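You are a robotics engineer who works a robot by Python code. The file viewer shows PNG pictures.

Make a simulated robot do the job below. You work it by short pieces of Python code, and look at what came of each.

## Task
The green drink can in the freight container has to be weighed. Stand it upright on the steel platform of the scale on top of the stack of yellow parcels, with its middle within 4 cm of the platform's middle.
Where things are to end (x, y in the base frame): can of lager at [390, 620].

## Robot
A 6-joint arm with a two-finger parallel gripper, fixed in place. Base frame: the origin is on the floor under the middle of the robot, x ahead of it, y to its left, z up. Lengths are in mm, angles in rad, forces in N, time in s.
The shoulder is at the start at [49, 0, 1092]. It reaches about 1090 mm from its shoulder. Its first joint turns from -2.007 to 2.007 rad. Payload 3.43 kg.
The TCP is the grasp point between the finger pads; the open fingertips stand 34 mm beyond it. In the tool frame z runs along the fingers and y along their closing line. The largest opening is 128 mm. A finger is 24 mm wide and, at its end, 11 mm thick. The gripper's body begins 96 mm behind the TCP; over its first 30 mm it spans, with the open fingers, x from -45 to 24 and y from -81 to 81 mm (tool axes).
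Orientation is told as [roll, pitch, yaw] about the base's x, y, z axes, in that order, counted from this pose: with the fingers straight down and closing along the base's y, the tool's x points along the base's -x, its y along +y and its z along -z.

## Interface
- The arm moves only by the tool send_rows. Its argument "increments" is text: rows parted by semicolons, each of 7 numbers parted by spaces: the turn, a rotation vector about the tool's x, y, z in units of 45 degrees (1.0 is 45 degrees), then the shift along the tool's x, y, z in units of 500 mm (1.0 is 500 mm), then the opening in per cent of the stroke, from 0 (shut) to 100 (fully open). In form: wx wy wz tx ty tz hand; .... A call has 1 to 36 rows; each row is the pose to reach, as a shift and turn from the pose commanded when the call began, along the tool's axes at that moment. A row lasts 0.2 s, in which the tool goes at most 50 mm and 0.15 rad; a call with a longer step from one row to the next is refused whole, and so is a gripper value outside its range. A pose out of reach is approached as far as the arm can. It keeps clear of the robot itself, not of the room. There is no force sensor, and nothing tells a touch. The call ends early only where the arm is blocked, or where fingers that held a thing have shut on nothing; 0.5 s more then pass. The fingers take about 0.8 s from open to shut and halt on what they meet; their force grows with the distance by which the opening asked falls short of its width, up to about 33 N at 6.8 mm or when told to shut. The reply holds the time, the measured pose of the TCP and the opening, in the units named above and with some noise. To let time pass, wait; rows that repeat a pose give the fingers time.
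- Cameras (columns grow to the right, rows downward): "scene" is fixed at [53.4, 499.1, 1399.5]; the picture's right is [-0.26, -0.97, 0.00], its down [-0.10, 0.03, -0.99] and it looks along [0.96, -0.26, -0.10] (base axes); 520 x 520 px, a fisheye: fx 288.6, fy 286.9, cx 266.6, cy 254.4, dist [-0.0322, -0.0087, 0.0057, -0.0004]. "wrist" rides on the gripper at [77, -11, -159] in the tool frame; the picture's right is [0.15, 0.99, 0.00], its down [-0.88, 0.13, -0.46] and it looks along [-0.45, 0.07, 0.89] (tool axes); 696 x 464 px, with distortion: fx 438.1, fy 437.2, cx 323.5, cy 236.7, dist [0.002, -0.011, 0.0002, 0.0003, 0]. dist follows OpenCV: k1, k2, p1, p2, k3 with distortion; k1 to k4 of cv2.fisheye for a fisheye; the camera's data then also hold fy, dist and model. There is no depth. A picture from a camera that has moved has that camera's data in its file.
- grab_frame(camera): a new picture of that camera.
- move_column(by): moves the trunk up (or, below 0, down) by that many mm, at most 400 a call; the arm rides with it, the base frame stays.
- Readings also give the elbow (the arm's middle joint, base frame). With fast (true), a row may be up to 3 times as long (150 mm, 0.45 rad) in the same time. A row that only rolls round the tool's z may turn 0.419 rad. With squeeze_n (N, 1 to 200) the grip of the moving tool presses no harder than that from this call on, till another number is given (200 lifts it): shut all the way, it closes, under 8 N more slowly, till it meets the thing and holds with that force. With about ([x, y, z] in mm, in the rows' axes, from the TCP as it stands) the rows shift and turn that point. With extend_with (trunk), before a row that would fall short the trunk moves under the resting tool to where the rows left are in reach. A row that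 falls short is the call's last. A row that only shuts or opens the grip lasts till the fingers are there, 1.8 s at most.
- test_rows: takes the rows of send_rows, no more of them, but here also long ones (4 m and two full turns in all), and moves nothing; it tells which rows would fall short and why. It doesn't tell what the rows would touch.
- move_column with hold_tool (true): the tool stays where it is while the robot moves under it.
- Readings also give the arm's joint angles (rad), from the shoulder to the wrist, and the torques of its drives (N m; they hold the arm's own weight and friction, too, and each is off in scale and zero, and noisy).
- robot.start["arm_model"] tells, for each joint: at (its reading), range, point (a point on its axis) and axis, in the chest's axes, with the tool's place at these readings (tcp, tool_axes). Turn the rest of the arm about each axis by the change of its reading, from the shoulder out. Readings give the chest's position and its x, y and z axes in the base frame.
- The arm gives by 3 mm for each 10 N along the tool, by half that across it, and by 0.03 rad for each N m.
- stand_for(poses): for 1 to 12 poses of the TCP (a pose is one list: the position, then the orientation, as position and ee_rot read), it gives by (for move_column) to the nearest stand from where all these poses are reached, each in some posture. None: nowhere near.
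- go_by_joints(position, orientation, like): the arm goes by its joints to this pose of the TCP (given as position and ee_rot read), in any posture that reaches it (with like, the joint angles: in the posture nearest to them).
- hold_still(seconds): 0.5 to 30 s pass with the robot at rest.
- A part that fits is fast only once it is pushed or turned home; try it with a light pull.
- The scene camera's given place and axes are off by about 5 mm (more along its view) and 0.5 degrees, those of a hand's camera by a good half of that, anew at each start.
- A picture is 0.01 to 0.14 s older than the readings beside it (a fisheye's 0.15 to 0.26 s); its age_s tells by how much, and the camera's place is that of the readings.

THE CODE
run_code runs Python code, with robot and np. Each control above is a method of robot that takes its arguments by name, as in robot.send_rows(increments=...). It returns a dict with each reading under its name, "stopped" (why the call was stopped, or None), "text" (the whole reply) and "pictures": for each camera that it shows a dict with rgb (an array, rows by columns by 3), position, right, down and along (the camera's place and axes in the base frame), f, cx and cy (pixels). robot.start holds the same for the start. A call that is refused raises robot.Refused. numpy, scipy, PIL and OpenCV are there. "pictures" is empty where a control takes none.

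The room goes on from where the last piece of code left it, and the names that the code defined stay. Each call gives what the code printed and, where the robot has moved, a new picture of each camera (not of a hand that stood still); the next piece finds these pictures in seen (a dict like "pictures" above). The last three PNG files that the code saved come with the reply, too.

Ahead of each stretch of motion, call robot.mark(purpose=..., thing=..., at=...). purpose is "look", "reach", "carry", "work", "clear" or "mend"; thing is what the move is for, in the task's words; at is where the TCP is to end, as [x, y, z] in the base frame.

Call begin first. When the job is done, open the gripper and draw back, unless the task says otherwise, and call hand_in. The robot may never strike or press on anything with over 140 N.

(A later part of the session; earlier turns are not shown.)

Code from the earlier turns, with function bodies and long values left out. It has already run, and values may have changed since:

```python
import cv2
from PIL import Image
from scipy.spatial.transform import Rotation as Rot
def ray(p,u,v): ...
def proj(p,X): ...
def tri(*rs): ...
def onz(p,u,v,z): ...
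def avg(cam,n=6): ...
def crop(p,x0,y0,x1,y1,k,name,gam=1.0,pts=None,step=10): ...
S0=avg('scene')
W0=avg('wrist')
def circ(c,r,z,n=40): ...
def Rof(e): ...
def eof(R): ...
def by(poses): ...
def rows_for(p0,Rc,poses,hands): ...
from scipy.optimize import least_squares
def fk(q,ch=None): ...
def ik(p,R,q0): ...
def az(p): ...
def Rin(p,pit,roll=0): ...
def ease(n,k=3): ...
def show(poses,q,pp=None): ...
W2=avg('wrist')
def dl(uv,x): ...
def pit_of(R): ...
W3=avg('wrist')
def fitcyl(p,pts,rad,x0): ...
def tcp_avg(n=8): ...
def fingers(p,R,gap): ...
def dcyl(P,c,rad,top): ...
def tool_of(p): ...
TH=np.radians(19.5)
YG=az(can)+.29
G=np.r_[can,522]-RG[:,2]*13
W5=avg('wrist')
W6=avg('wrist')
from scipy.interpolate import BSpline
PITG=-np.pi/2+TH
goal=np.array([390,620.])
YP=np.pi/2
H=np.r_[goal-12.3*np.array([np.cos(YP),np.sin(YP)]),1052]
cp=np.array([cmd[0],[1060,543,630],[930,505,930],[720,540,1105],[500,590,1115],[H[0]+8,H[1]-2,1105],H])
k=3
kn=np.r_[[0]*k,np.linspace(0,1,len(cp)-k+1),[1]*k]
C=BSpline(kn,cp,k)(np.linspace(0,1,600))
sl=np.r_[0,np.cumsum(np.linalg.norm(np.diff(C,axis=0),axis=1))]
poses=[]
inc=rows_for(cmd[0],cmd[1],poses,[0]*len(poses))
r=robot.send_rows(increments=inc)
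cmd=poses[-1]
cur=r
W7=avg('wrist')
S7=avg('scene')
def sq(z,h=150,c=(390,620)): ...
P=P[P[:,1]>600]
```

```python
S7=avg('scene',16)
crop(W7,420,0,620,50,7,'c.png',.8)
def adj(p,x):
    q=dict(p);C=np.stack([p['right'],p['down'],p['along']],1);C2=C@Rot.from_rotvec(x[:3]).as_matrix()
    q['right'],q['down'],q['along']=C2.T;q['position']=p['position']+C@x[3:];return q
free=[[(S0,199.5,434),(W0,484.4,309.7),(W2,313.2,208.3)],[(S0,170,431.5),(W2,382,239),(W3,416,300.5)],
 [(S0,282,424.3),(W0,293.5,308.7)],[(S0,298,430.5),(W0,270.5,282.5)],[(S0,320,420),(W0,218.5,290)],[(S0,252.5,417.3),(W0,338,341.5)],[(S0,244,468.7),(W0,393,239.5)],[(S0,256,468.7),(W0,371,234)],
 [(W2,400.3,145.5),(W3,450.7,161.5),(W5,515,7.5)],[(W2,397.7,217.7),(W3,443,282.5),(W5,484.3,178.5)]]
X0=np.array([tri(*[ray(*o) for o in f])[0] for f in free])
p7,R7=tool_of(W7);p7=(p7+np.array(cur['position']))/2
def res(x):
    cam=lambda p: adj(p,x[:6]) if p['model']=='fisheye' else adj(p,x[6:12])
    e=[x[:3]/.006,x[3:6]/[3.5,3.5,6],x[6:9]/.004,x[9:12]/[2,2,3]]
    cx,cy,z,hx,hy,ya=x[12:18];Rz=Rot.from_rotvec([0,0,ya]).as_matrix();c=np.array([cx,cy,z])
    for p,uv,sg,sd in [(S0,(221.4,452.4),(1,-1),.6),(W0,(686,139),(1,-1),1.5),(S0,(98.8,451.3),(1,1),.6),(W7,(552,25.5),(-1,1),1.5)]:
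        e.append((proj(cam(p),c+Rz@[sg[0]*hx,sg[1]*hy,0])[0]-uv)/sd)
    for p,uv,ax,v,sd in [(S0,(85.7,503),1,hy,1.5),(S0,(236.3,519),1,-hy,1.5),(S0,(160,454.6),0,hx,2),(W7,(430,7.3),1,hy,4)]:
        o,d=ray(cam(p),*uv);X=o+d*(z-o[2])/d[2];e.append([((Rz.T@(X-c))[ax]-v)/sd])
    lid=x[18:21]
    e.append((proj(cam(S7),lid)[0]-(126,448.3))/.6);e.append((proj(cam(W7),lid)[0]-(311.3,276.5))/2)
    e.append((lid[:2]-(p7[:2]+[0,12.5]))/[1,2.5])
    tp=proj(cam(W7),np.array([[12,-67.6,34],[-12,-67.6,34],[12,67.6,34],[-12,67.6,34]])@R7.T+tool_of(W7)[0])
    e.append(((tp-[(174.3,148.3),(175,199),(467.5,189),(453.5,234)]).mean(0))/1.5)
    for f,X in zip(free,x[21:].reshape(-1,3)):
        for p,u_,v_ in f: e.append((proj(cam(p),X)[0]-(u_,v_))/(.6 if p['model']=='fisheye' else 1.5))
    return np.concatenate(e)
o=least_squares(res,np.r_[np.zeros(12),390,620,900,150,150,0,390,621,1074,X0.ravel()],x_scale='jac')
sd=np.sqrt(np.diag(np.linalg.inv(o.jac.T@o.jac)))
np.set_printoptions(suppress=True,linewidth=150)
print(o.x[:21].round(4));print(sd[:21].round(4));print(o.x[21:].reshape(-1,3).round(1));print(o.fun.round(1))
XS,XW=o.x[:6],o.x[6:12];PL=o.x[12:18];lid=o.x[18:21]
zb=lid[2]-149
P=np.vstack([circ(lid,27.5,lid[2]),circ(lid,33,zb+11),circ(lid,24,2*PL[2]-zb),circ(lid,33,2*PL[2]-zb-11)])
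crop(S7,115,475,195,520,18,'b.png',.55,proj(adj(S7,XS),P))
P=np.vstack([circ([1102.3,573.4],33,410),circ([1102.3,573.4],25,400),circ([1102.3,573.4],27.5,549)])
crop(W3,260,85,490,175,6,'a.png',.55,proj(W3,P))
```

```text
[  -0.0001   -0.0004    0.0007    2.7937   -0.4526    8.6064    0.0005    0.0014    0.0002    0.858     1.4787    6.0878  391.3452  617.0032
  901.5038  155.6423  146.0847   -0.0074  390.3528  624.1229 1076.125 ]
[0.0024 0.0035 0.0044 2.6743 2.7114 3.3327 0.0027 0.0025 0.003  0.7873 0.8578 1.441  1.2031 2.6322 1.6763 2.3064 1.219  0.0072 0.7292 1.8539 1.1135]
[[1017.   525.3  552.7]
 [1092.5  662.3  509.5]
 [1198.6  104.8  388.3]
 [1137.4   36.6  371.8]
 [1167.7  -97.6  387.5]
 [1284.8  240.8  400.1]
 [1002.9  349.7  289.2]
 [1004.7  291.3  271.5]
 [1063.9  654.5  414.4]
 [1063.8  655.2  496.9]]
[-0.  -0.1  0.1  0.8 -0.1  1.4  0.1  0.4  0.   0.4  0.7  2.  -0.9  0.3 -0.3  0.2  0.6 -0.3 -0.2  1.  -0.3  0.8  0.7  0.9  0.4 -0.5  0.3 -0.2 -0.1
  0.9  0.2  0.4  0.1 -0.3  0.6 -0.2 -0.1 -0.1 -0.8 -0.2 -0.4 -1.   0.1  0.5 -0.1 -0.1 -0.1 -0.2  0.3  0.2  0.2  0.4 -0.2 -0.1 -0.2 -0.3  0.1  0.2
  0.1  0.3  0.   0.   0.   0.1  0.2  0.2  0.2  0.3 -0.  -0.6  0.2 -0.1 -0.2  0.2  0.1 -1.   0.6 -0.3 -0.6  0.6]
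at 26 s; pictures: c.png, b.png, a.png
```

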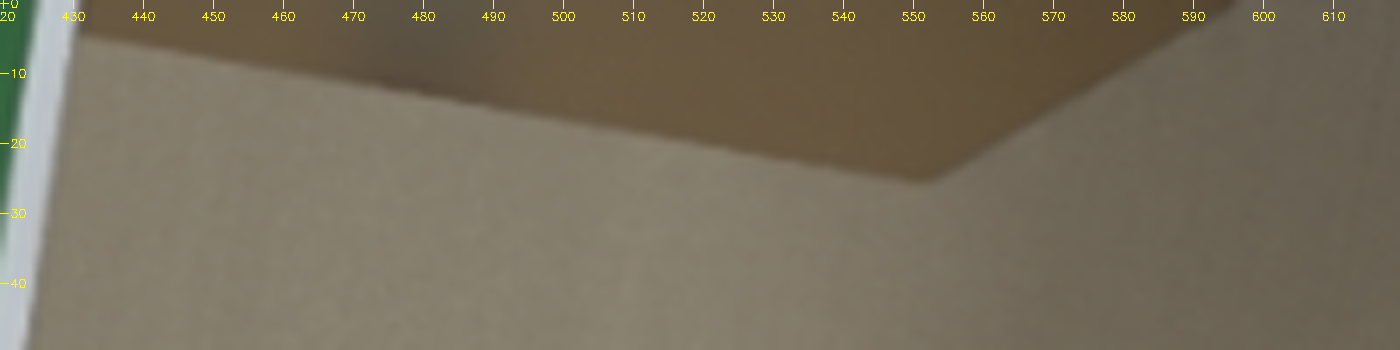

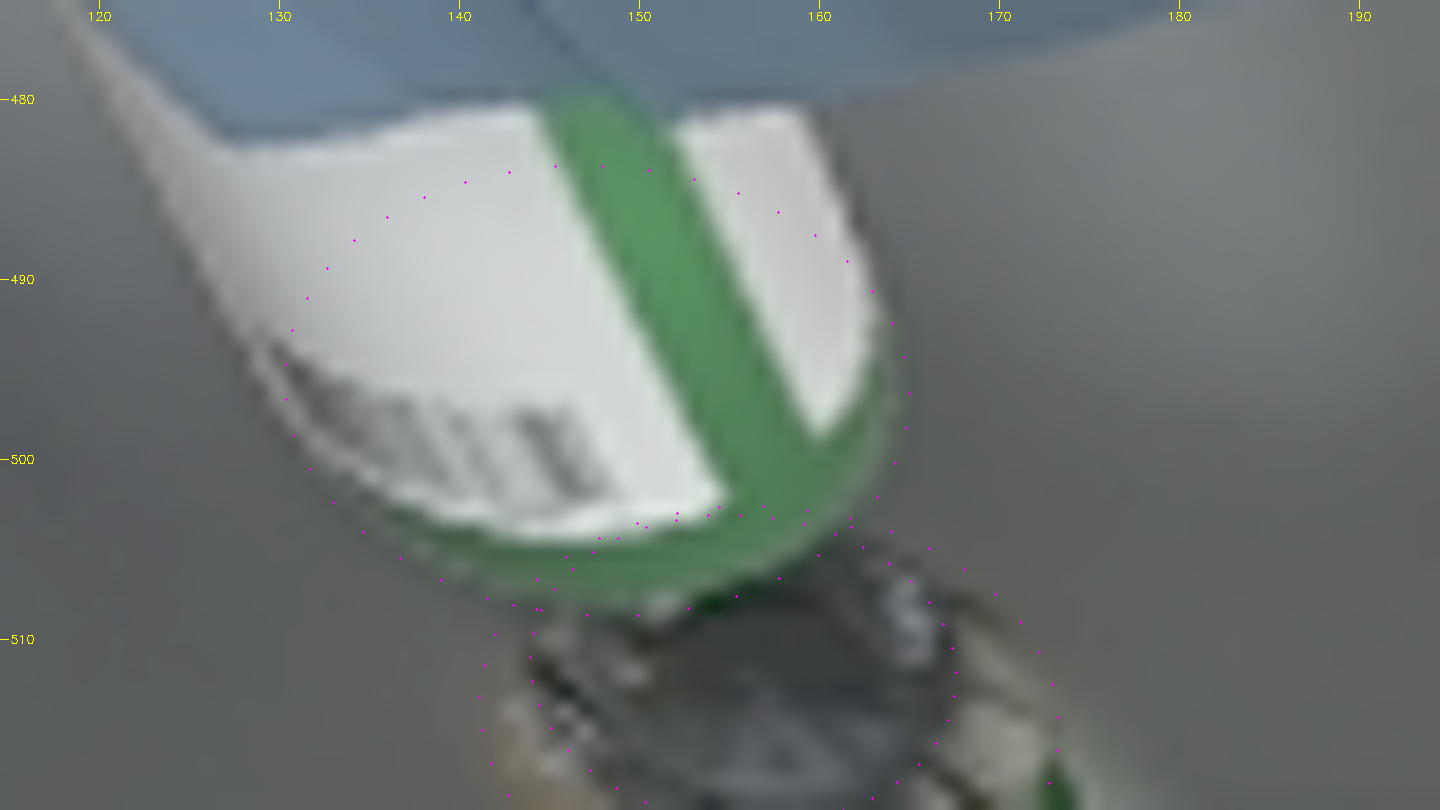

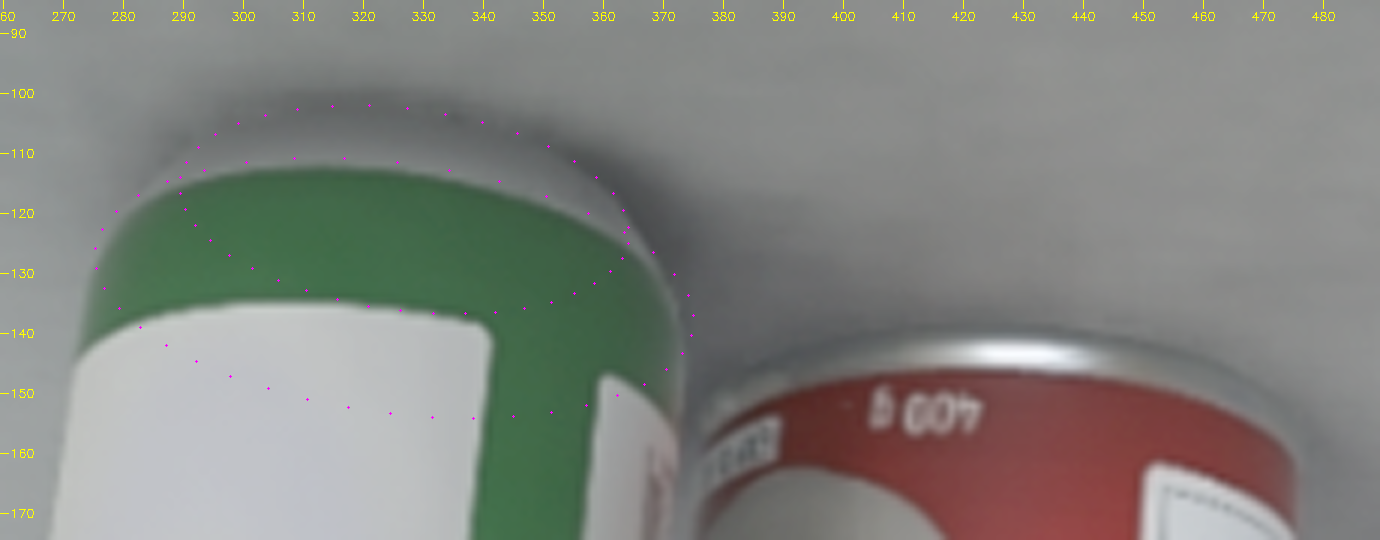

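```python
D=cmd[0]+[0,-2,-26.5]
poses=[(cmd[0]+(D-cmd[0])*t,cmd[1]) for t in (.2,.5,.75,.92,1)]
robot.mark(purpose="carry",thing="green drink can",at=D.round().tolist())
r=robot.send_rows(increments=rows_for(cmd[0],cmd[1],poses,[0]*5));print(r['text'])
cmd=poses[-1];cur=r
W8=avg('wrist');S8=avg('scene',16)
print(tool_of(W8)[0],eof(tool_of(W8)[1]))
l2=lid+[0,-2,-26];zb=l2[2]-149
P=np.vstack([circ(l2,27.5,l2[2]),circ(l2,33,zb+11),circ(l2,33,zb-11)])
crop(S8,100,440,195,520,13,'b.png',.6,proj(adj(S8,XS),P))
for W in (W6,W7,W8):
    g=cv2.cvtColor(W['rgb'],cv2.COLOR_RGB2GRAY).astype(np.float32);t=cv2.cvtColor(W7['rgb'],cv2.COLOR_RGB2GRAY).astype(np.float32)
    hp=lambda a: cv2.resize(a-cv2.GaussianBlur(a,(0,0),3),None,fx=4,fy=4,interpolation=cv2.INTER_CUBIC)
    m=cv2.matchTemplate(hp(g)[800:1040,960:1520],hp(t)[840:1000,1000:1480],cv2.TM_CCOEFF_NORMED);print(np.array(cv2.minMaxLoc(m)[3])/4-10)
```

```text
time_s: 27.1
position: [390.4, 605.8, 1024.6]
ee_rot: [-0.008, -1.226, 1.576]
finger_gap: 65.0
joint angles: [-1.122, -0.031, 0.0, 1.267, 0.597, 0.808, -0.602]
joint torques: [1.44, -26.11, -0.52, -17.03, 1.23, -1.98, 0.31]
elbow: [223.3, 25.8, 934.6]
joints allow a turn about the tool's z of: [3.491, -2.269]
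trunk travel left (down, up): [-27.0, 763.0]
chest position: [209.9, 0.5, 512.0]
chest axes: [[1.0, 0.0, -0.0001], [0.0, 1.0, -0.0002], [0.0001, 0.0002, 1.0]]
[ 390.09677917  606.30307906 1026.46855238] [-0.00306123 -1.22915573  1.57415587]
[0. 0.]
[0. 0.]
[0. 0.]
at 27 s; pictures: scene, wrist, b.png
```

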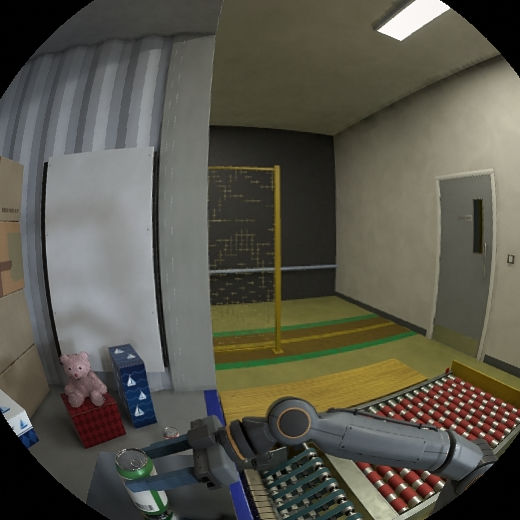

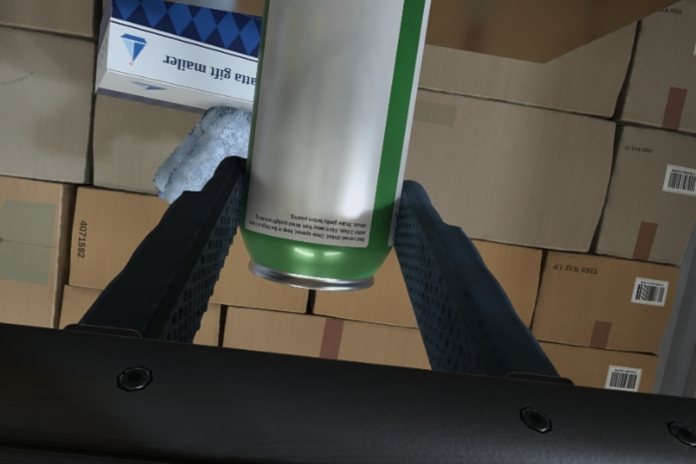

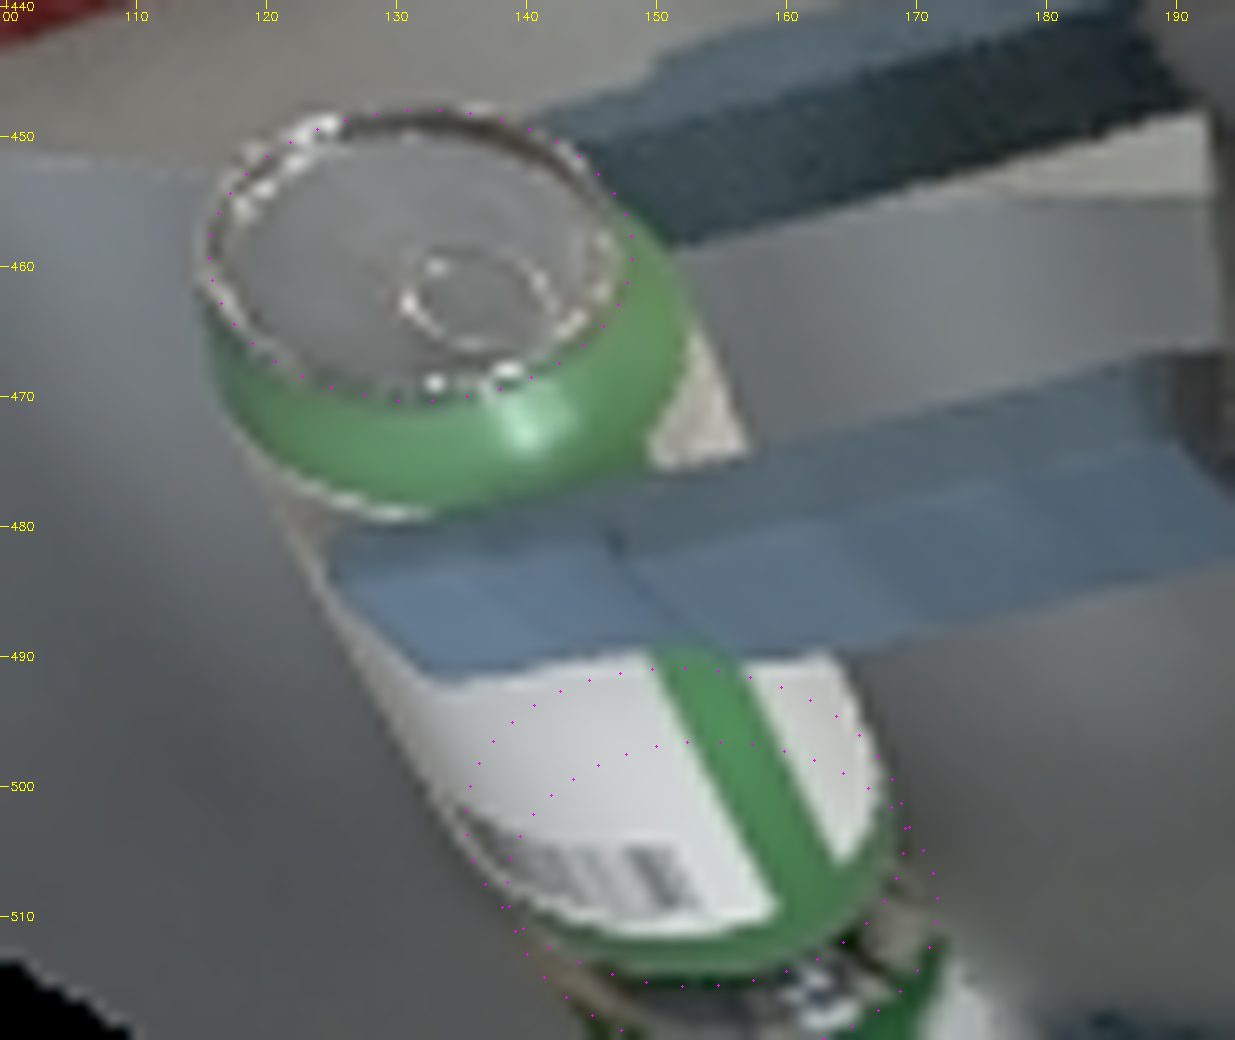

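```python
D=cmd[0]+[0,0,-2.5]
robot.mark(purpose="carry",thing="green drink can",at=D.round().tolist())
r=robot.send_rows(increments=rows_for(cmd[0],cmd[1],[(D,cmd[1])],[0]));print(r['text'])
cmd=(D,cmd[1]);cur=r
W9=avg('wrist');S9=avg('scene',16)
print(tool_of(W9)[0],eof(tool_of(W9)[1]))
crop(S9,100,440,195,520,13,'b.png',.6,proj(adj(S9,XS),P))
g=cv2.cvtColor(W9['rgb'],cv2.COLOR_RGB2GRAY).astype(np.float32)
m=cv2.matchTemplate(hp(g)[800:1040,960:1520],hp(t)[840:1000,1000:1480],cv2.TM_CCOEFF_NORMED);print(np.array(cv2.minMaxLoc(m)[3])/4-10)
```

```text
time_s: 27.6
position: [390.4, 605.8, 1024.3]
ee_rot: [-0.008, -1.232, 1.576]
finger_gap: 65.0
joint angles: [-1.121, -0.035, 0.0, 1.276, 0.606, 0.798, -0.611]
joint torques: [0.96, -18.38, -0.68, -12.22, 0.33, -0.14, 0.31]
elbow: [225.0, 22.9, 931.9]
joints allow a turn about the tool's z of: [3.491, -2.269]
trunk travel left (down, up): [-27.0, 763.0]
chest position: [210.0, 0.2, 512.9]
chest axes: [[1.0, -0.0001, -0.0001], [0.0001, 1.0, 0.0], [0.0001, 0.0, 1.0]]
[ 390.06219277  604.79723188 1024.75346496] [-0.00433117 -1.23535959  1.57379647]
[0. 0.]
at 28 s; pictures: scene, wrist, b.png
```

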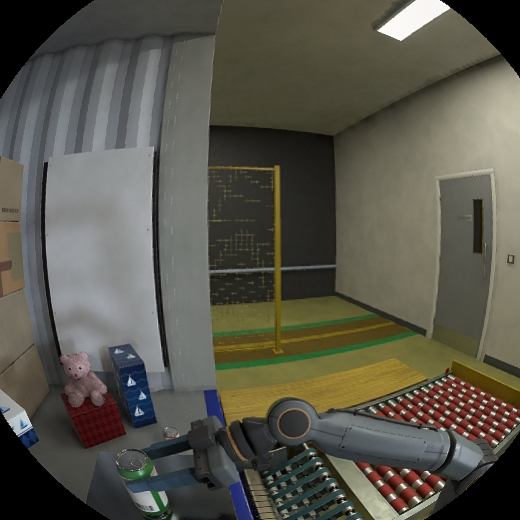

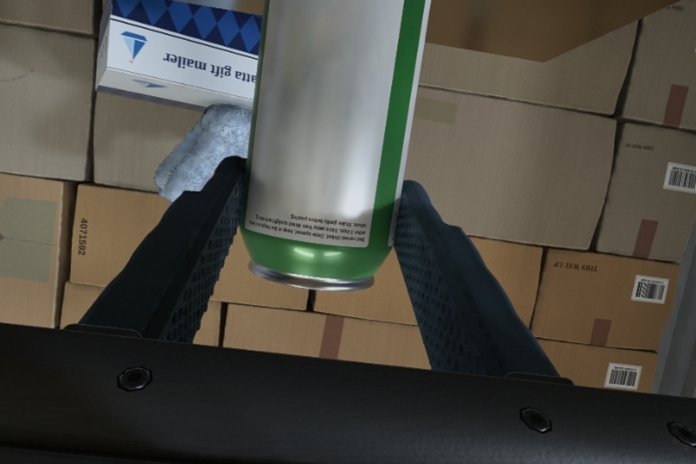

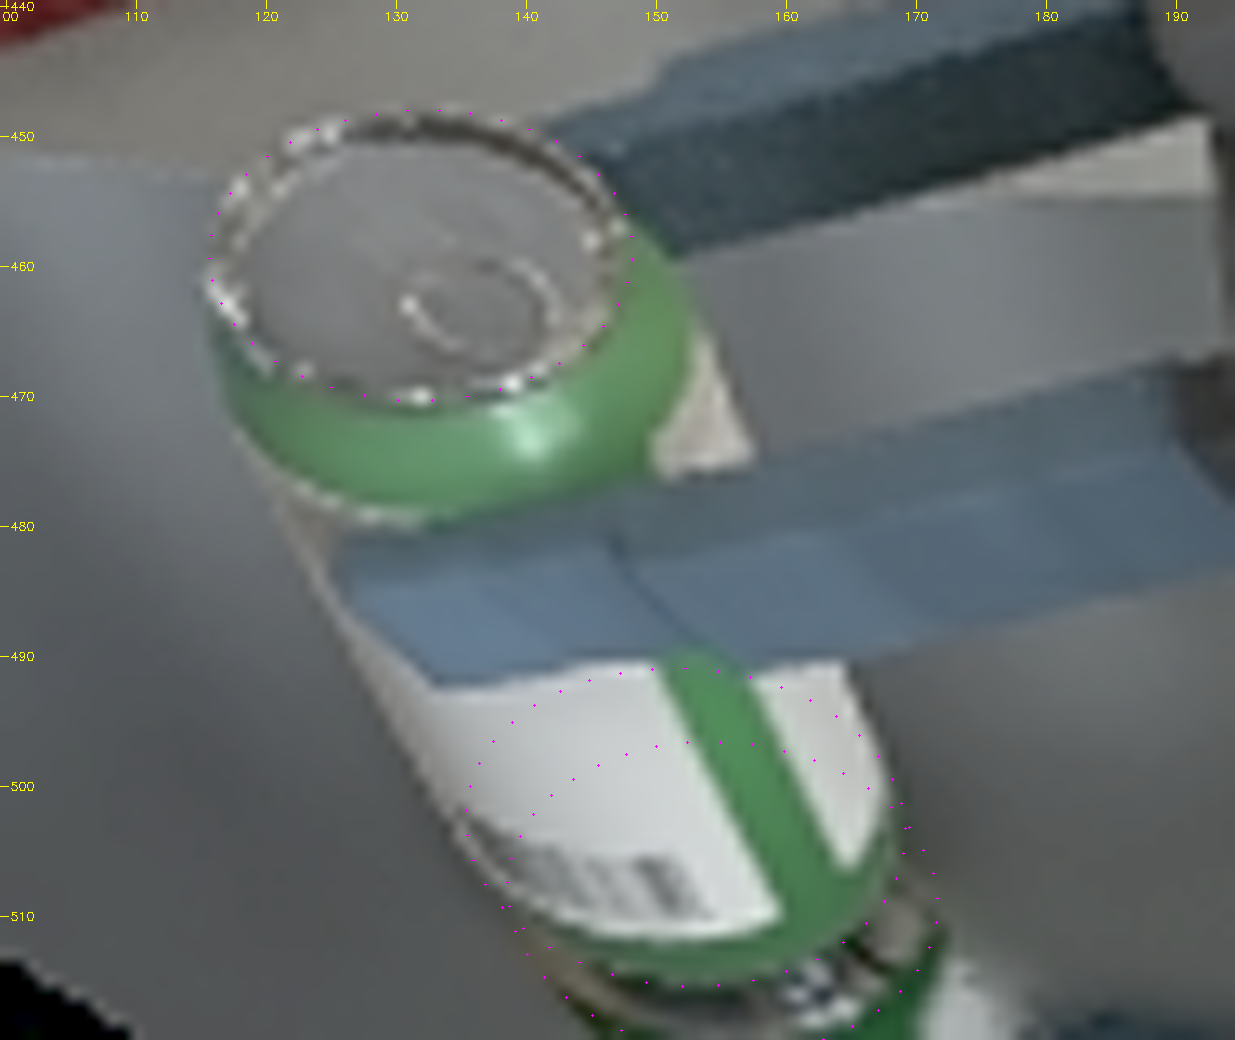

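```python
E=cmd[0]+[0,-115,90]
poses=[cmd]+[(cmd[0]+(E-cmd[0])*t_,cmd[1]) for t_ in ease(7)]
show(poses,cur['joint angles'])
inc=rows_for(cmd[0],cmd[1],poses,[100]*len(poses))
tt=robot.test_rows(increments=inc)['text'];print(tt)
if tt.startswith('every row'):
    robot.mark(purpose="clear",thing="green drink can",at=E.round().tolist())
    r=robot.send_rows(increments=inc);print(r['text'])
    cmd=poses[-1];cur=r
    W10=avg('wrist');S10=avg('scene',12)
    crop(S10,100,440,195,520,13,'b.png',.6,proj(adj(S10,XS),P))
    Image.fromarray(np.vstack([S0['rgb'][335:520,0:260],S10['rgb'][335:520,0:260]])).resize((1040,1480),Image.LANCZOS).save('a.png')
    Q=np.vstack([circ([390,620],27.5,1049),circ([390,620],33,1032),circ([390,620],33,980)])
    crop(W10,230,0,460,160,5,'c.png',.7,proj(adj(W10,XW),Q),step=20)
```

```text
[ 390.  606. 1023.] [ 0.   -1.23  1.57] [-1.12 -0.04  0.    1.28  0.61  0.8  -0.62] 0.0 elbow [221.  23. 933.] wrist [ 390.  369. 1107.]
[ 390.  600. 1028.] [ 0.   -1.23  1.57] [-1.11 -0.04  0.    1.28  0.61  0.82 -0.61] 0.0 elbow [220.  20. 934.] wrist [ 390.  363. 1112.]
[ 390.  585. 1039.] [ 0.   -1.23  1.57] [-1.09 -0.06  0.    1.27  0.62  0.85 -0.61] 0.0 elbow [217.  13. 934.] wrist [ 390.  348. 1123.]
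[ 390.  561. 1058.] [ 0.   -1.23  1.57] [-1.06 -0.09  0.    1.24  0.62  0.9  -0.6 ] 0.0 elbow [212.   3. 934.] wrist [ 390.  325. 1142.]
[ 390.  535. 1078.] [ 0.   -1.23  1.57] [-1.03 -0.11  0.    1.21  0.63  0.97 -0.59] 0.0 elbow [206.  -5. 934.] wrist [ 390.  299. 1162.]
[ 390.  512. 1097.] [ 0.   -1.23  1.57] [-0.99 -0.13  0.    1.18  0.65  1.03 -0.59] 0.0 elbow [202. -11. 934.] wrist [ 390.  275. 1180.]
[ 390.  497. 1108.] [ 0.   -1.23  1.57] [-0.96 -0.14  0.    1.15  0.66  1.07 -0.58] 0.0 elbow [200. -14. 934.] wrist [ 390.  260. 1192.]
[ 390.  491. 1113.] [ 0.   -1.23  1.57] [-0.95 -0.14  0.    1.14  0.66  1.09 -0.58] 0.0 elbow [199. -15. 934.] wrist [ 390.  254. 1197.]
every row is in reach
time_s: 30.6
position: [389.8, 492.3, 1113.1]
ee_rot: [-0.001, -1.231, 1.567]
finger_gap: 128.1
joint angles: [-0.96, -0.141, 0.0, 1.138, 0.654, 1.086, -0.572]
joint torques: [0.93, -13.47, -0.63, -11.81, 0.66, -1.05, 0.31]
elbow: [197.4, -16.6, 930.4]
joints allow a turn about the tool's z of: [3.491, -2.443]
trunk travel left (down, up): [-27.0, 763.0]
chest position: [210.0, 0.2, 512.8]
chest axes: [[1.0, 0.0, 0.0], [0.0, 1.0, 0.0], [0.0, 0.0, 1.0]]
at 31 s; pictures: scene, wrist, b.png, a.png, c.png
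```

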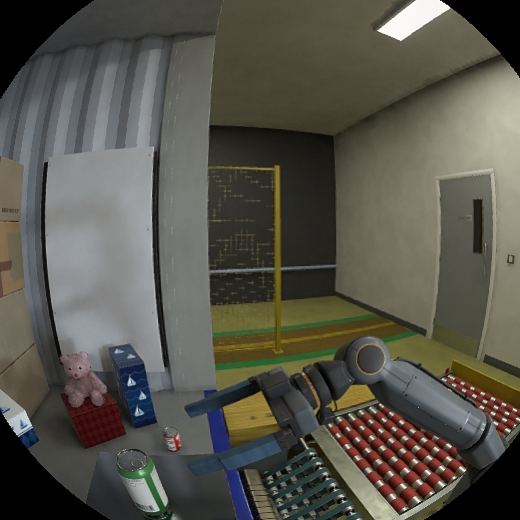

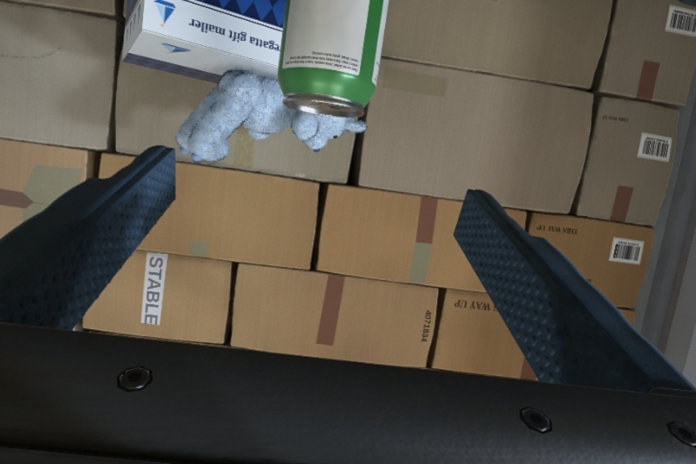

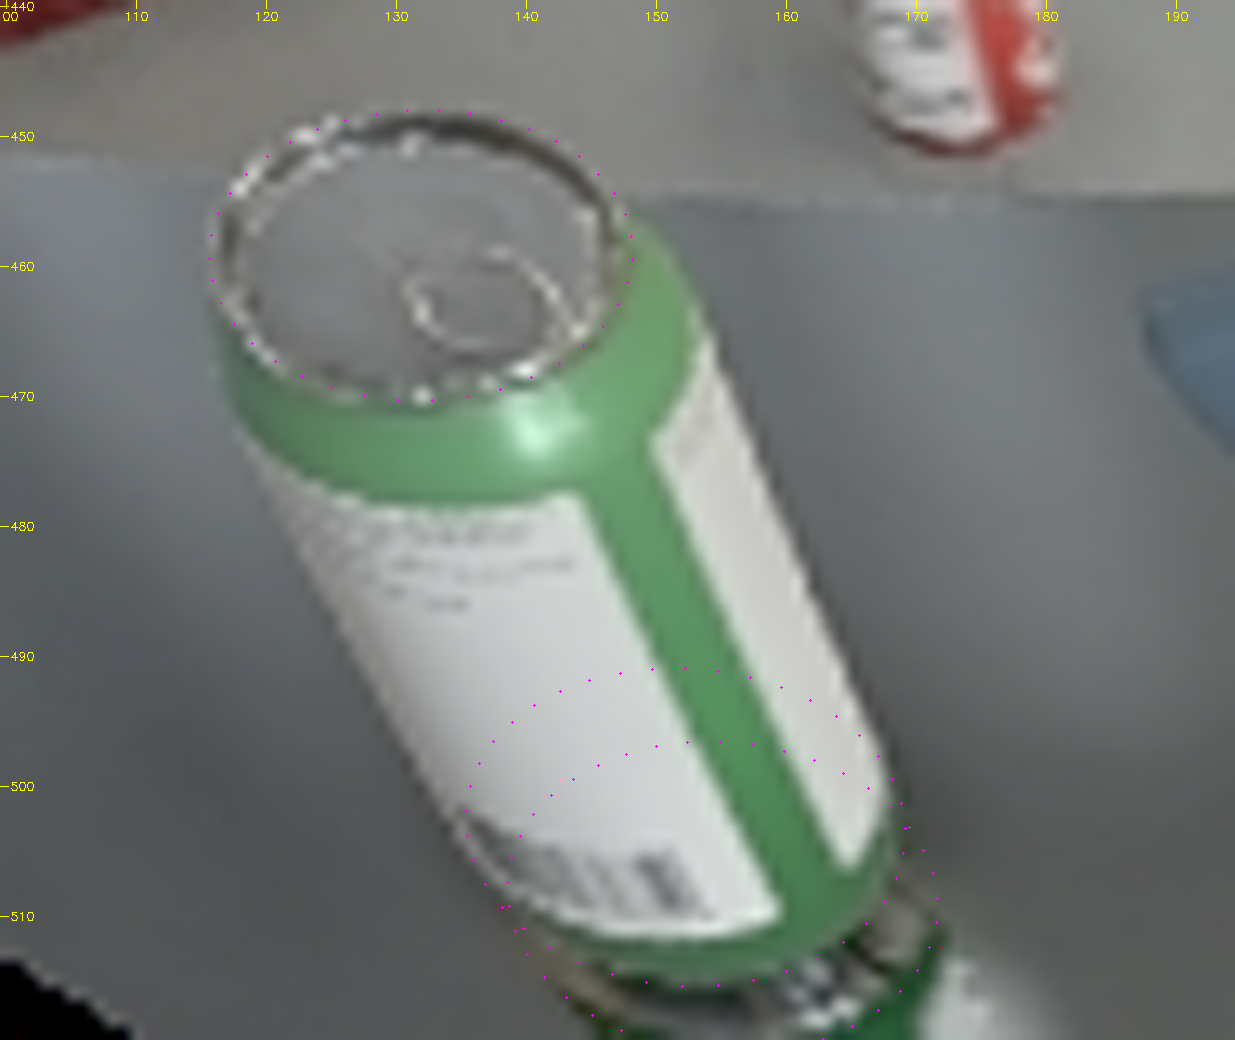

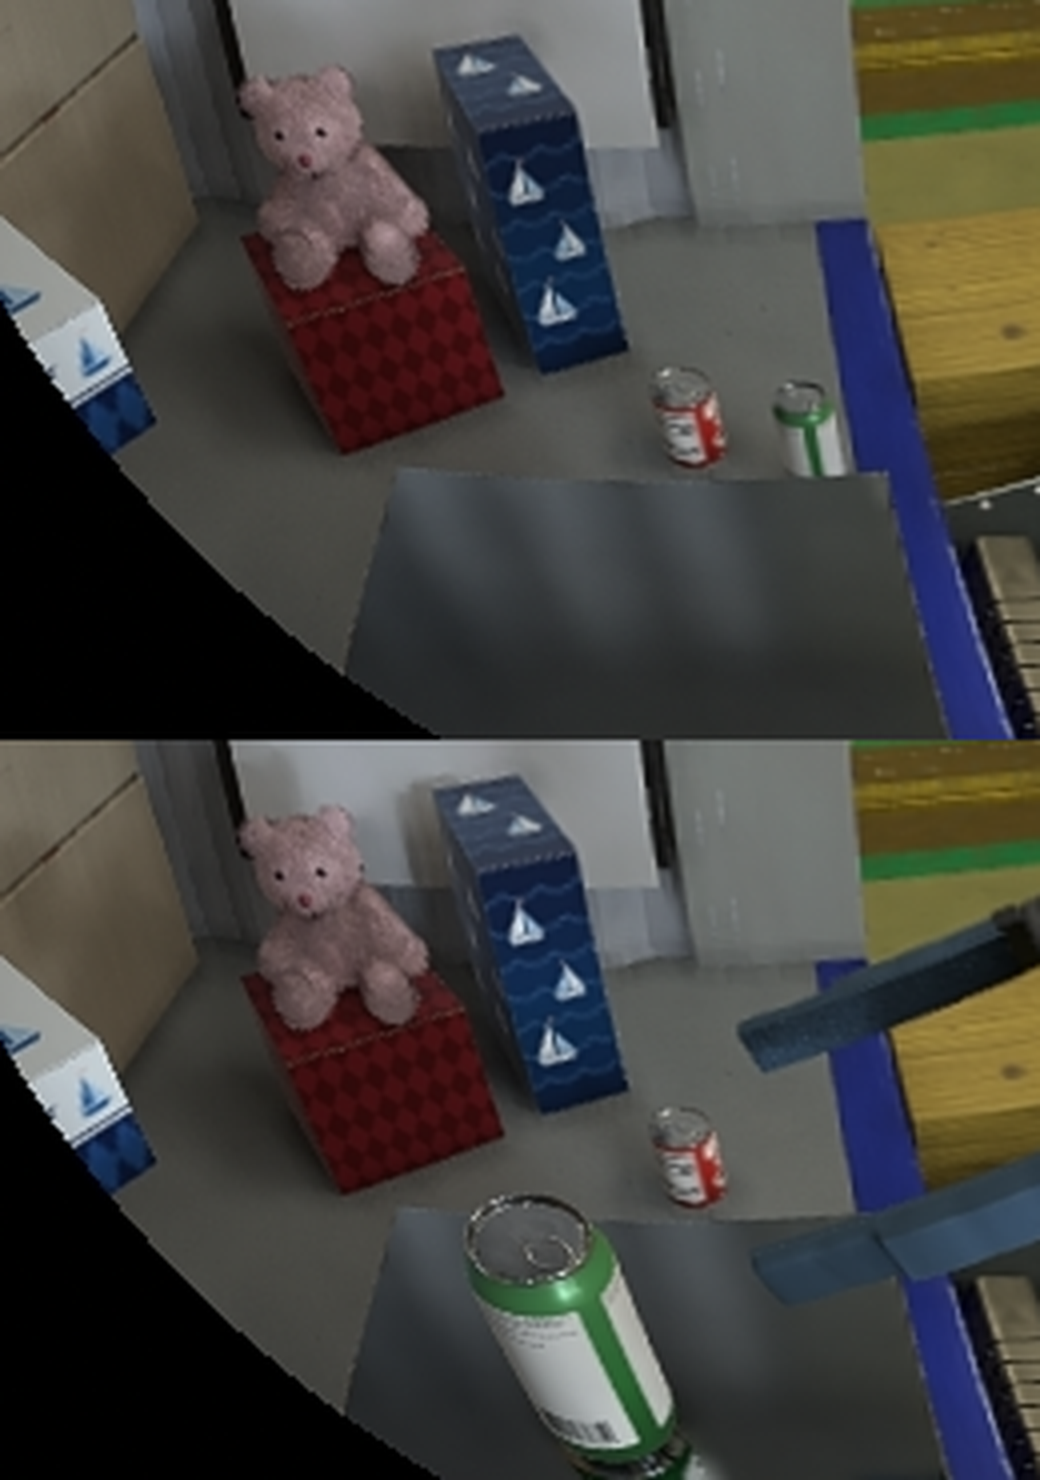

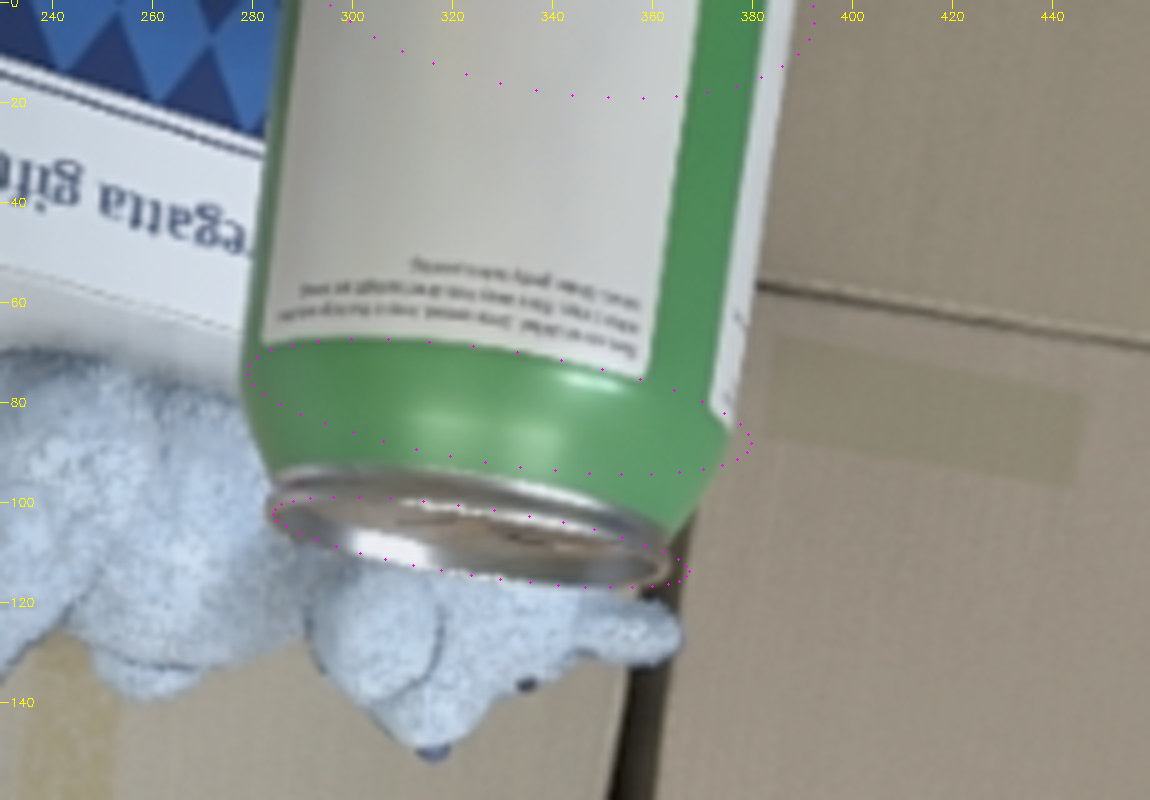

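Request:
hand_in()

```text
Handed in.
```

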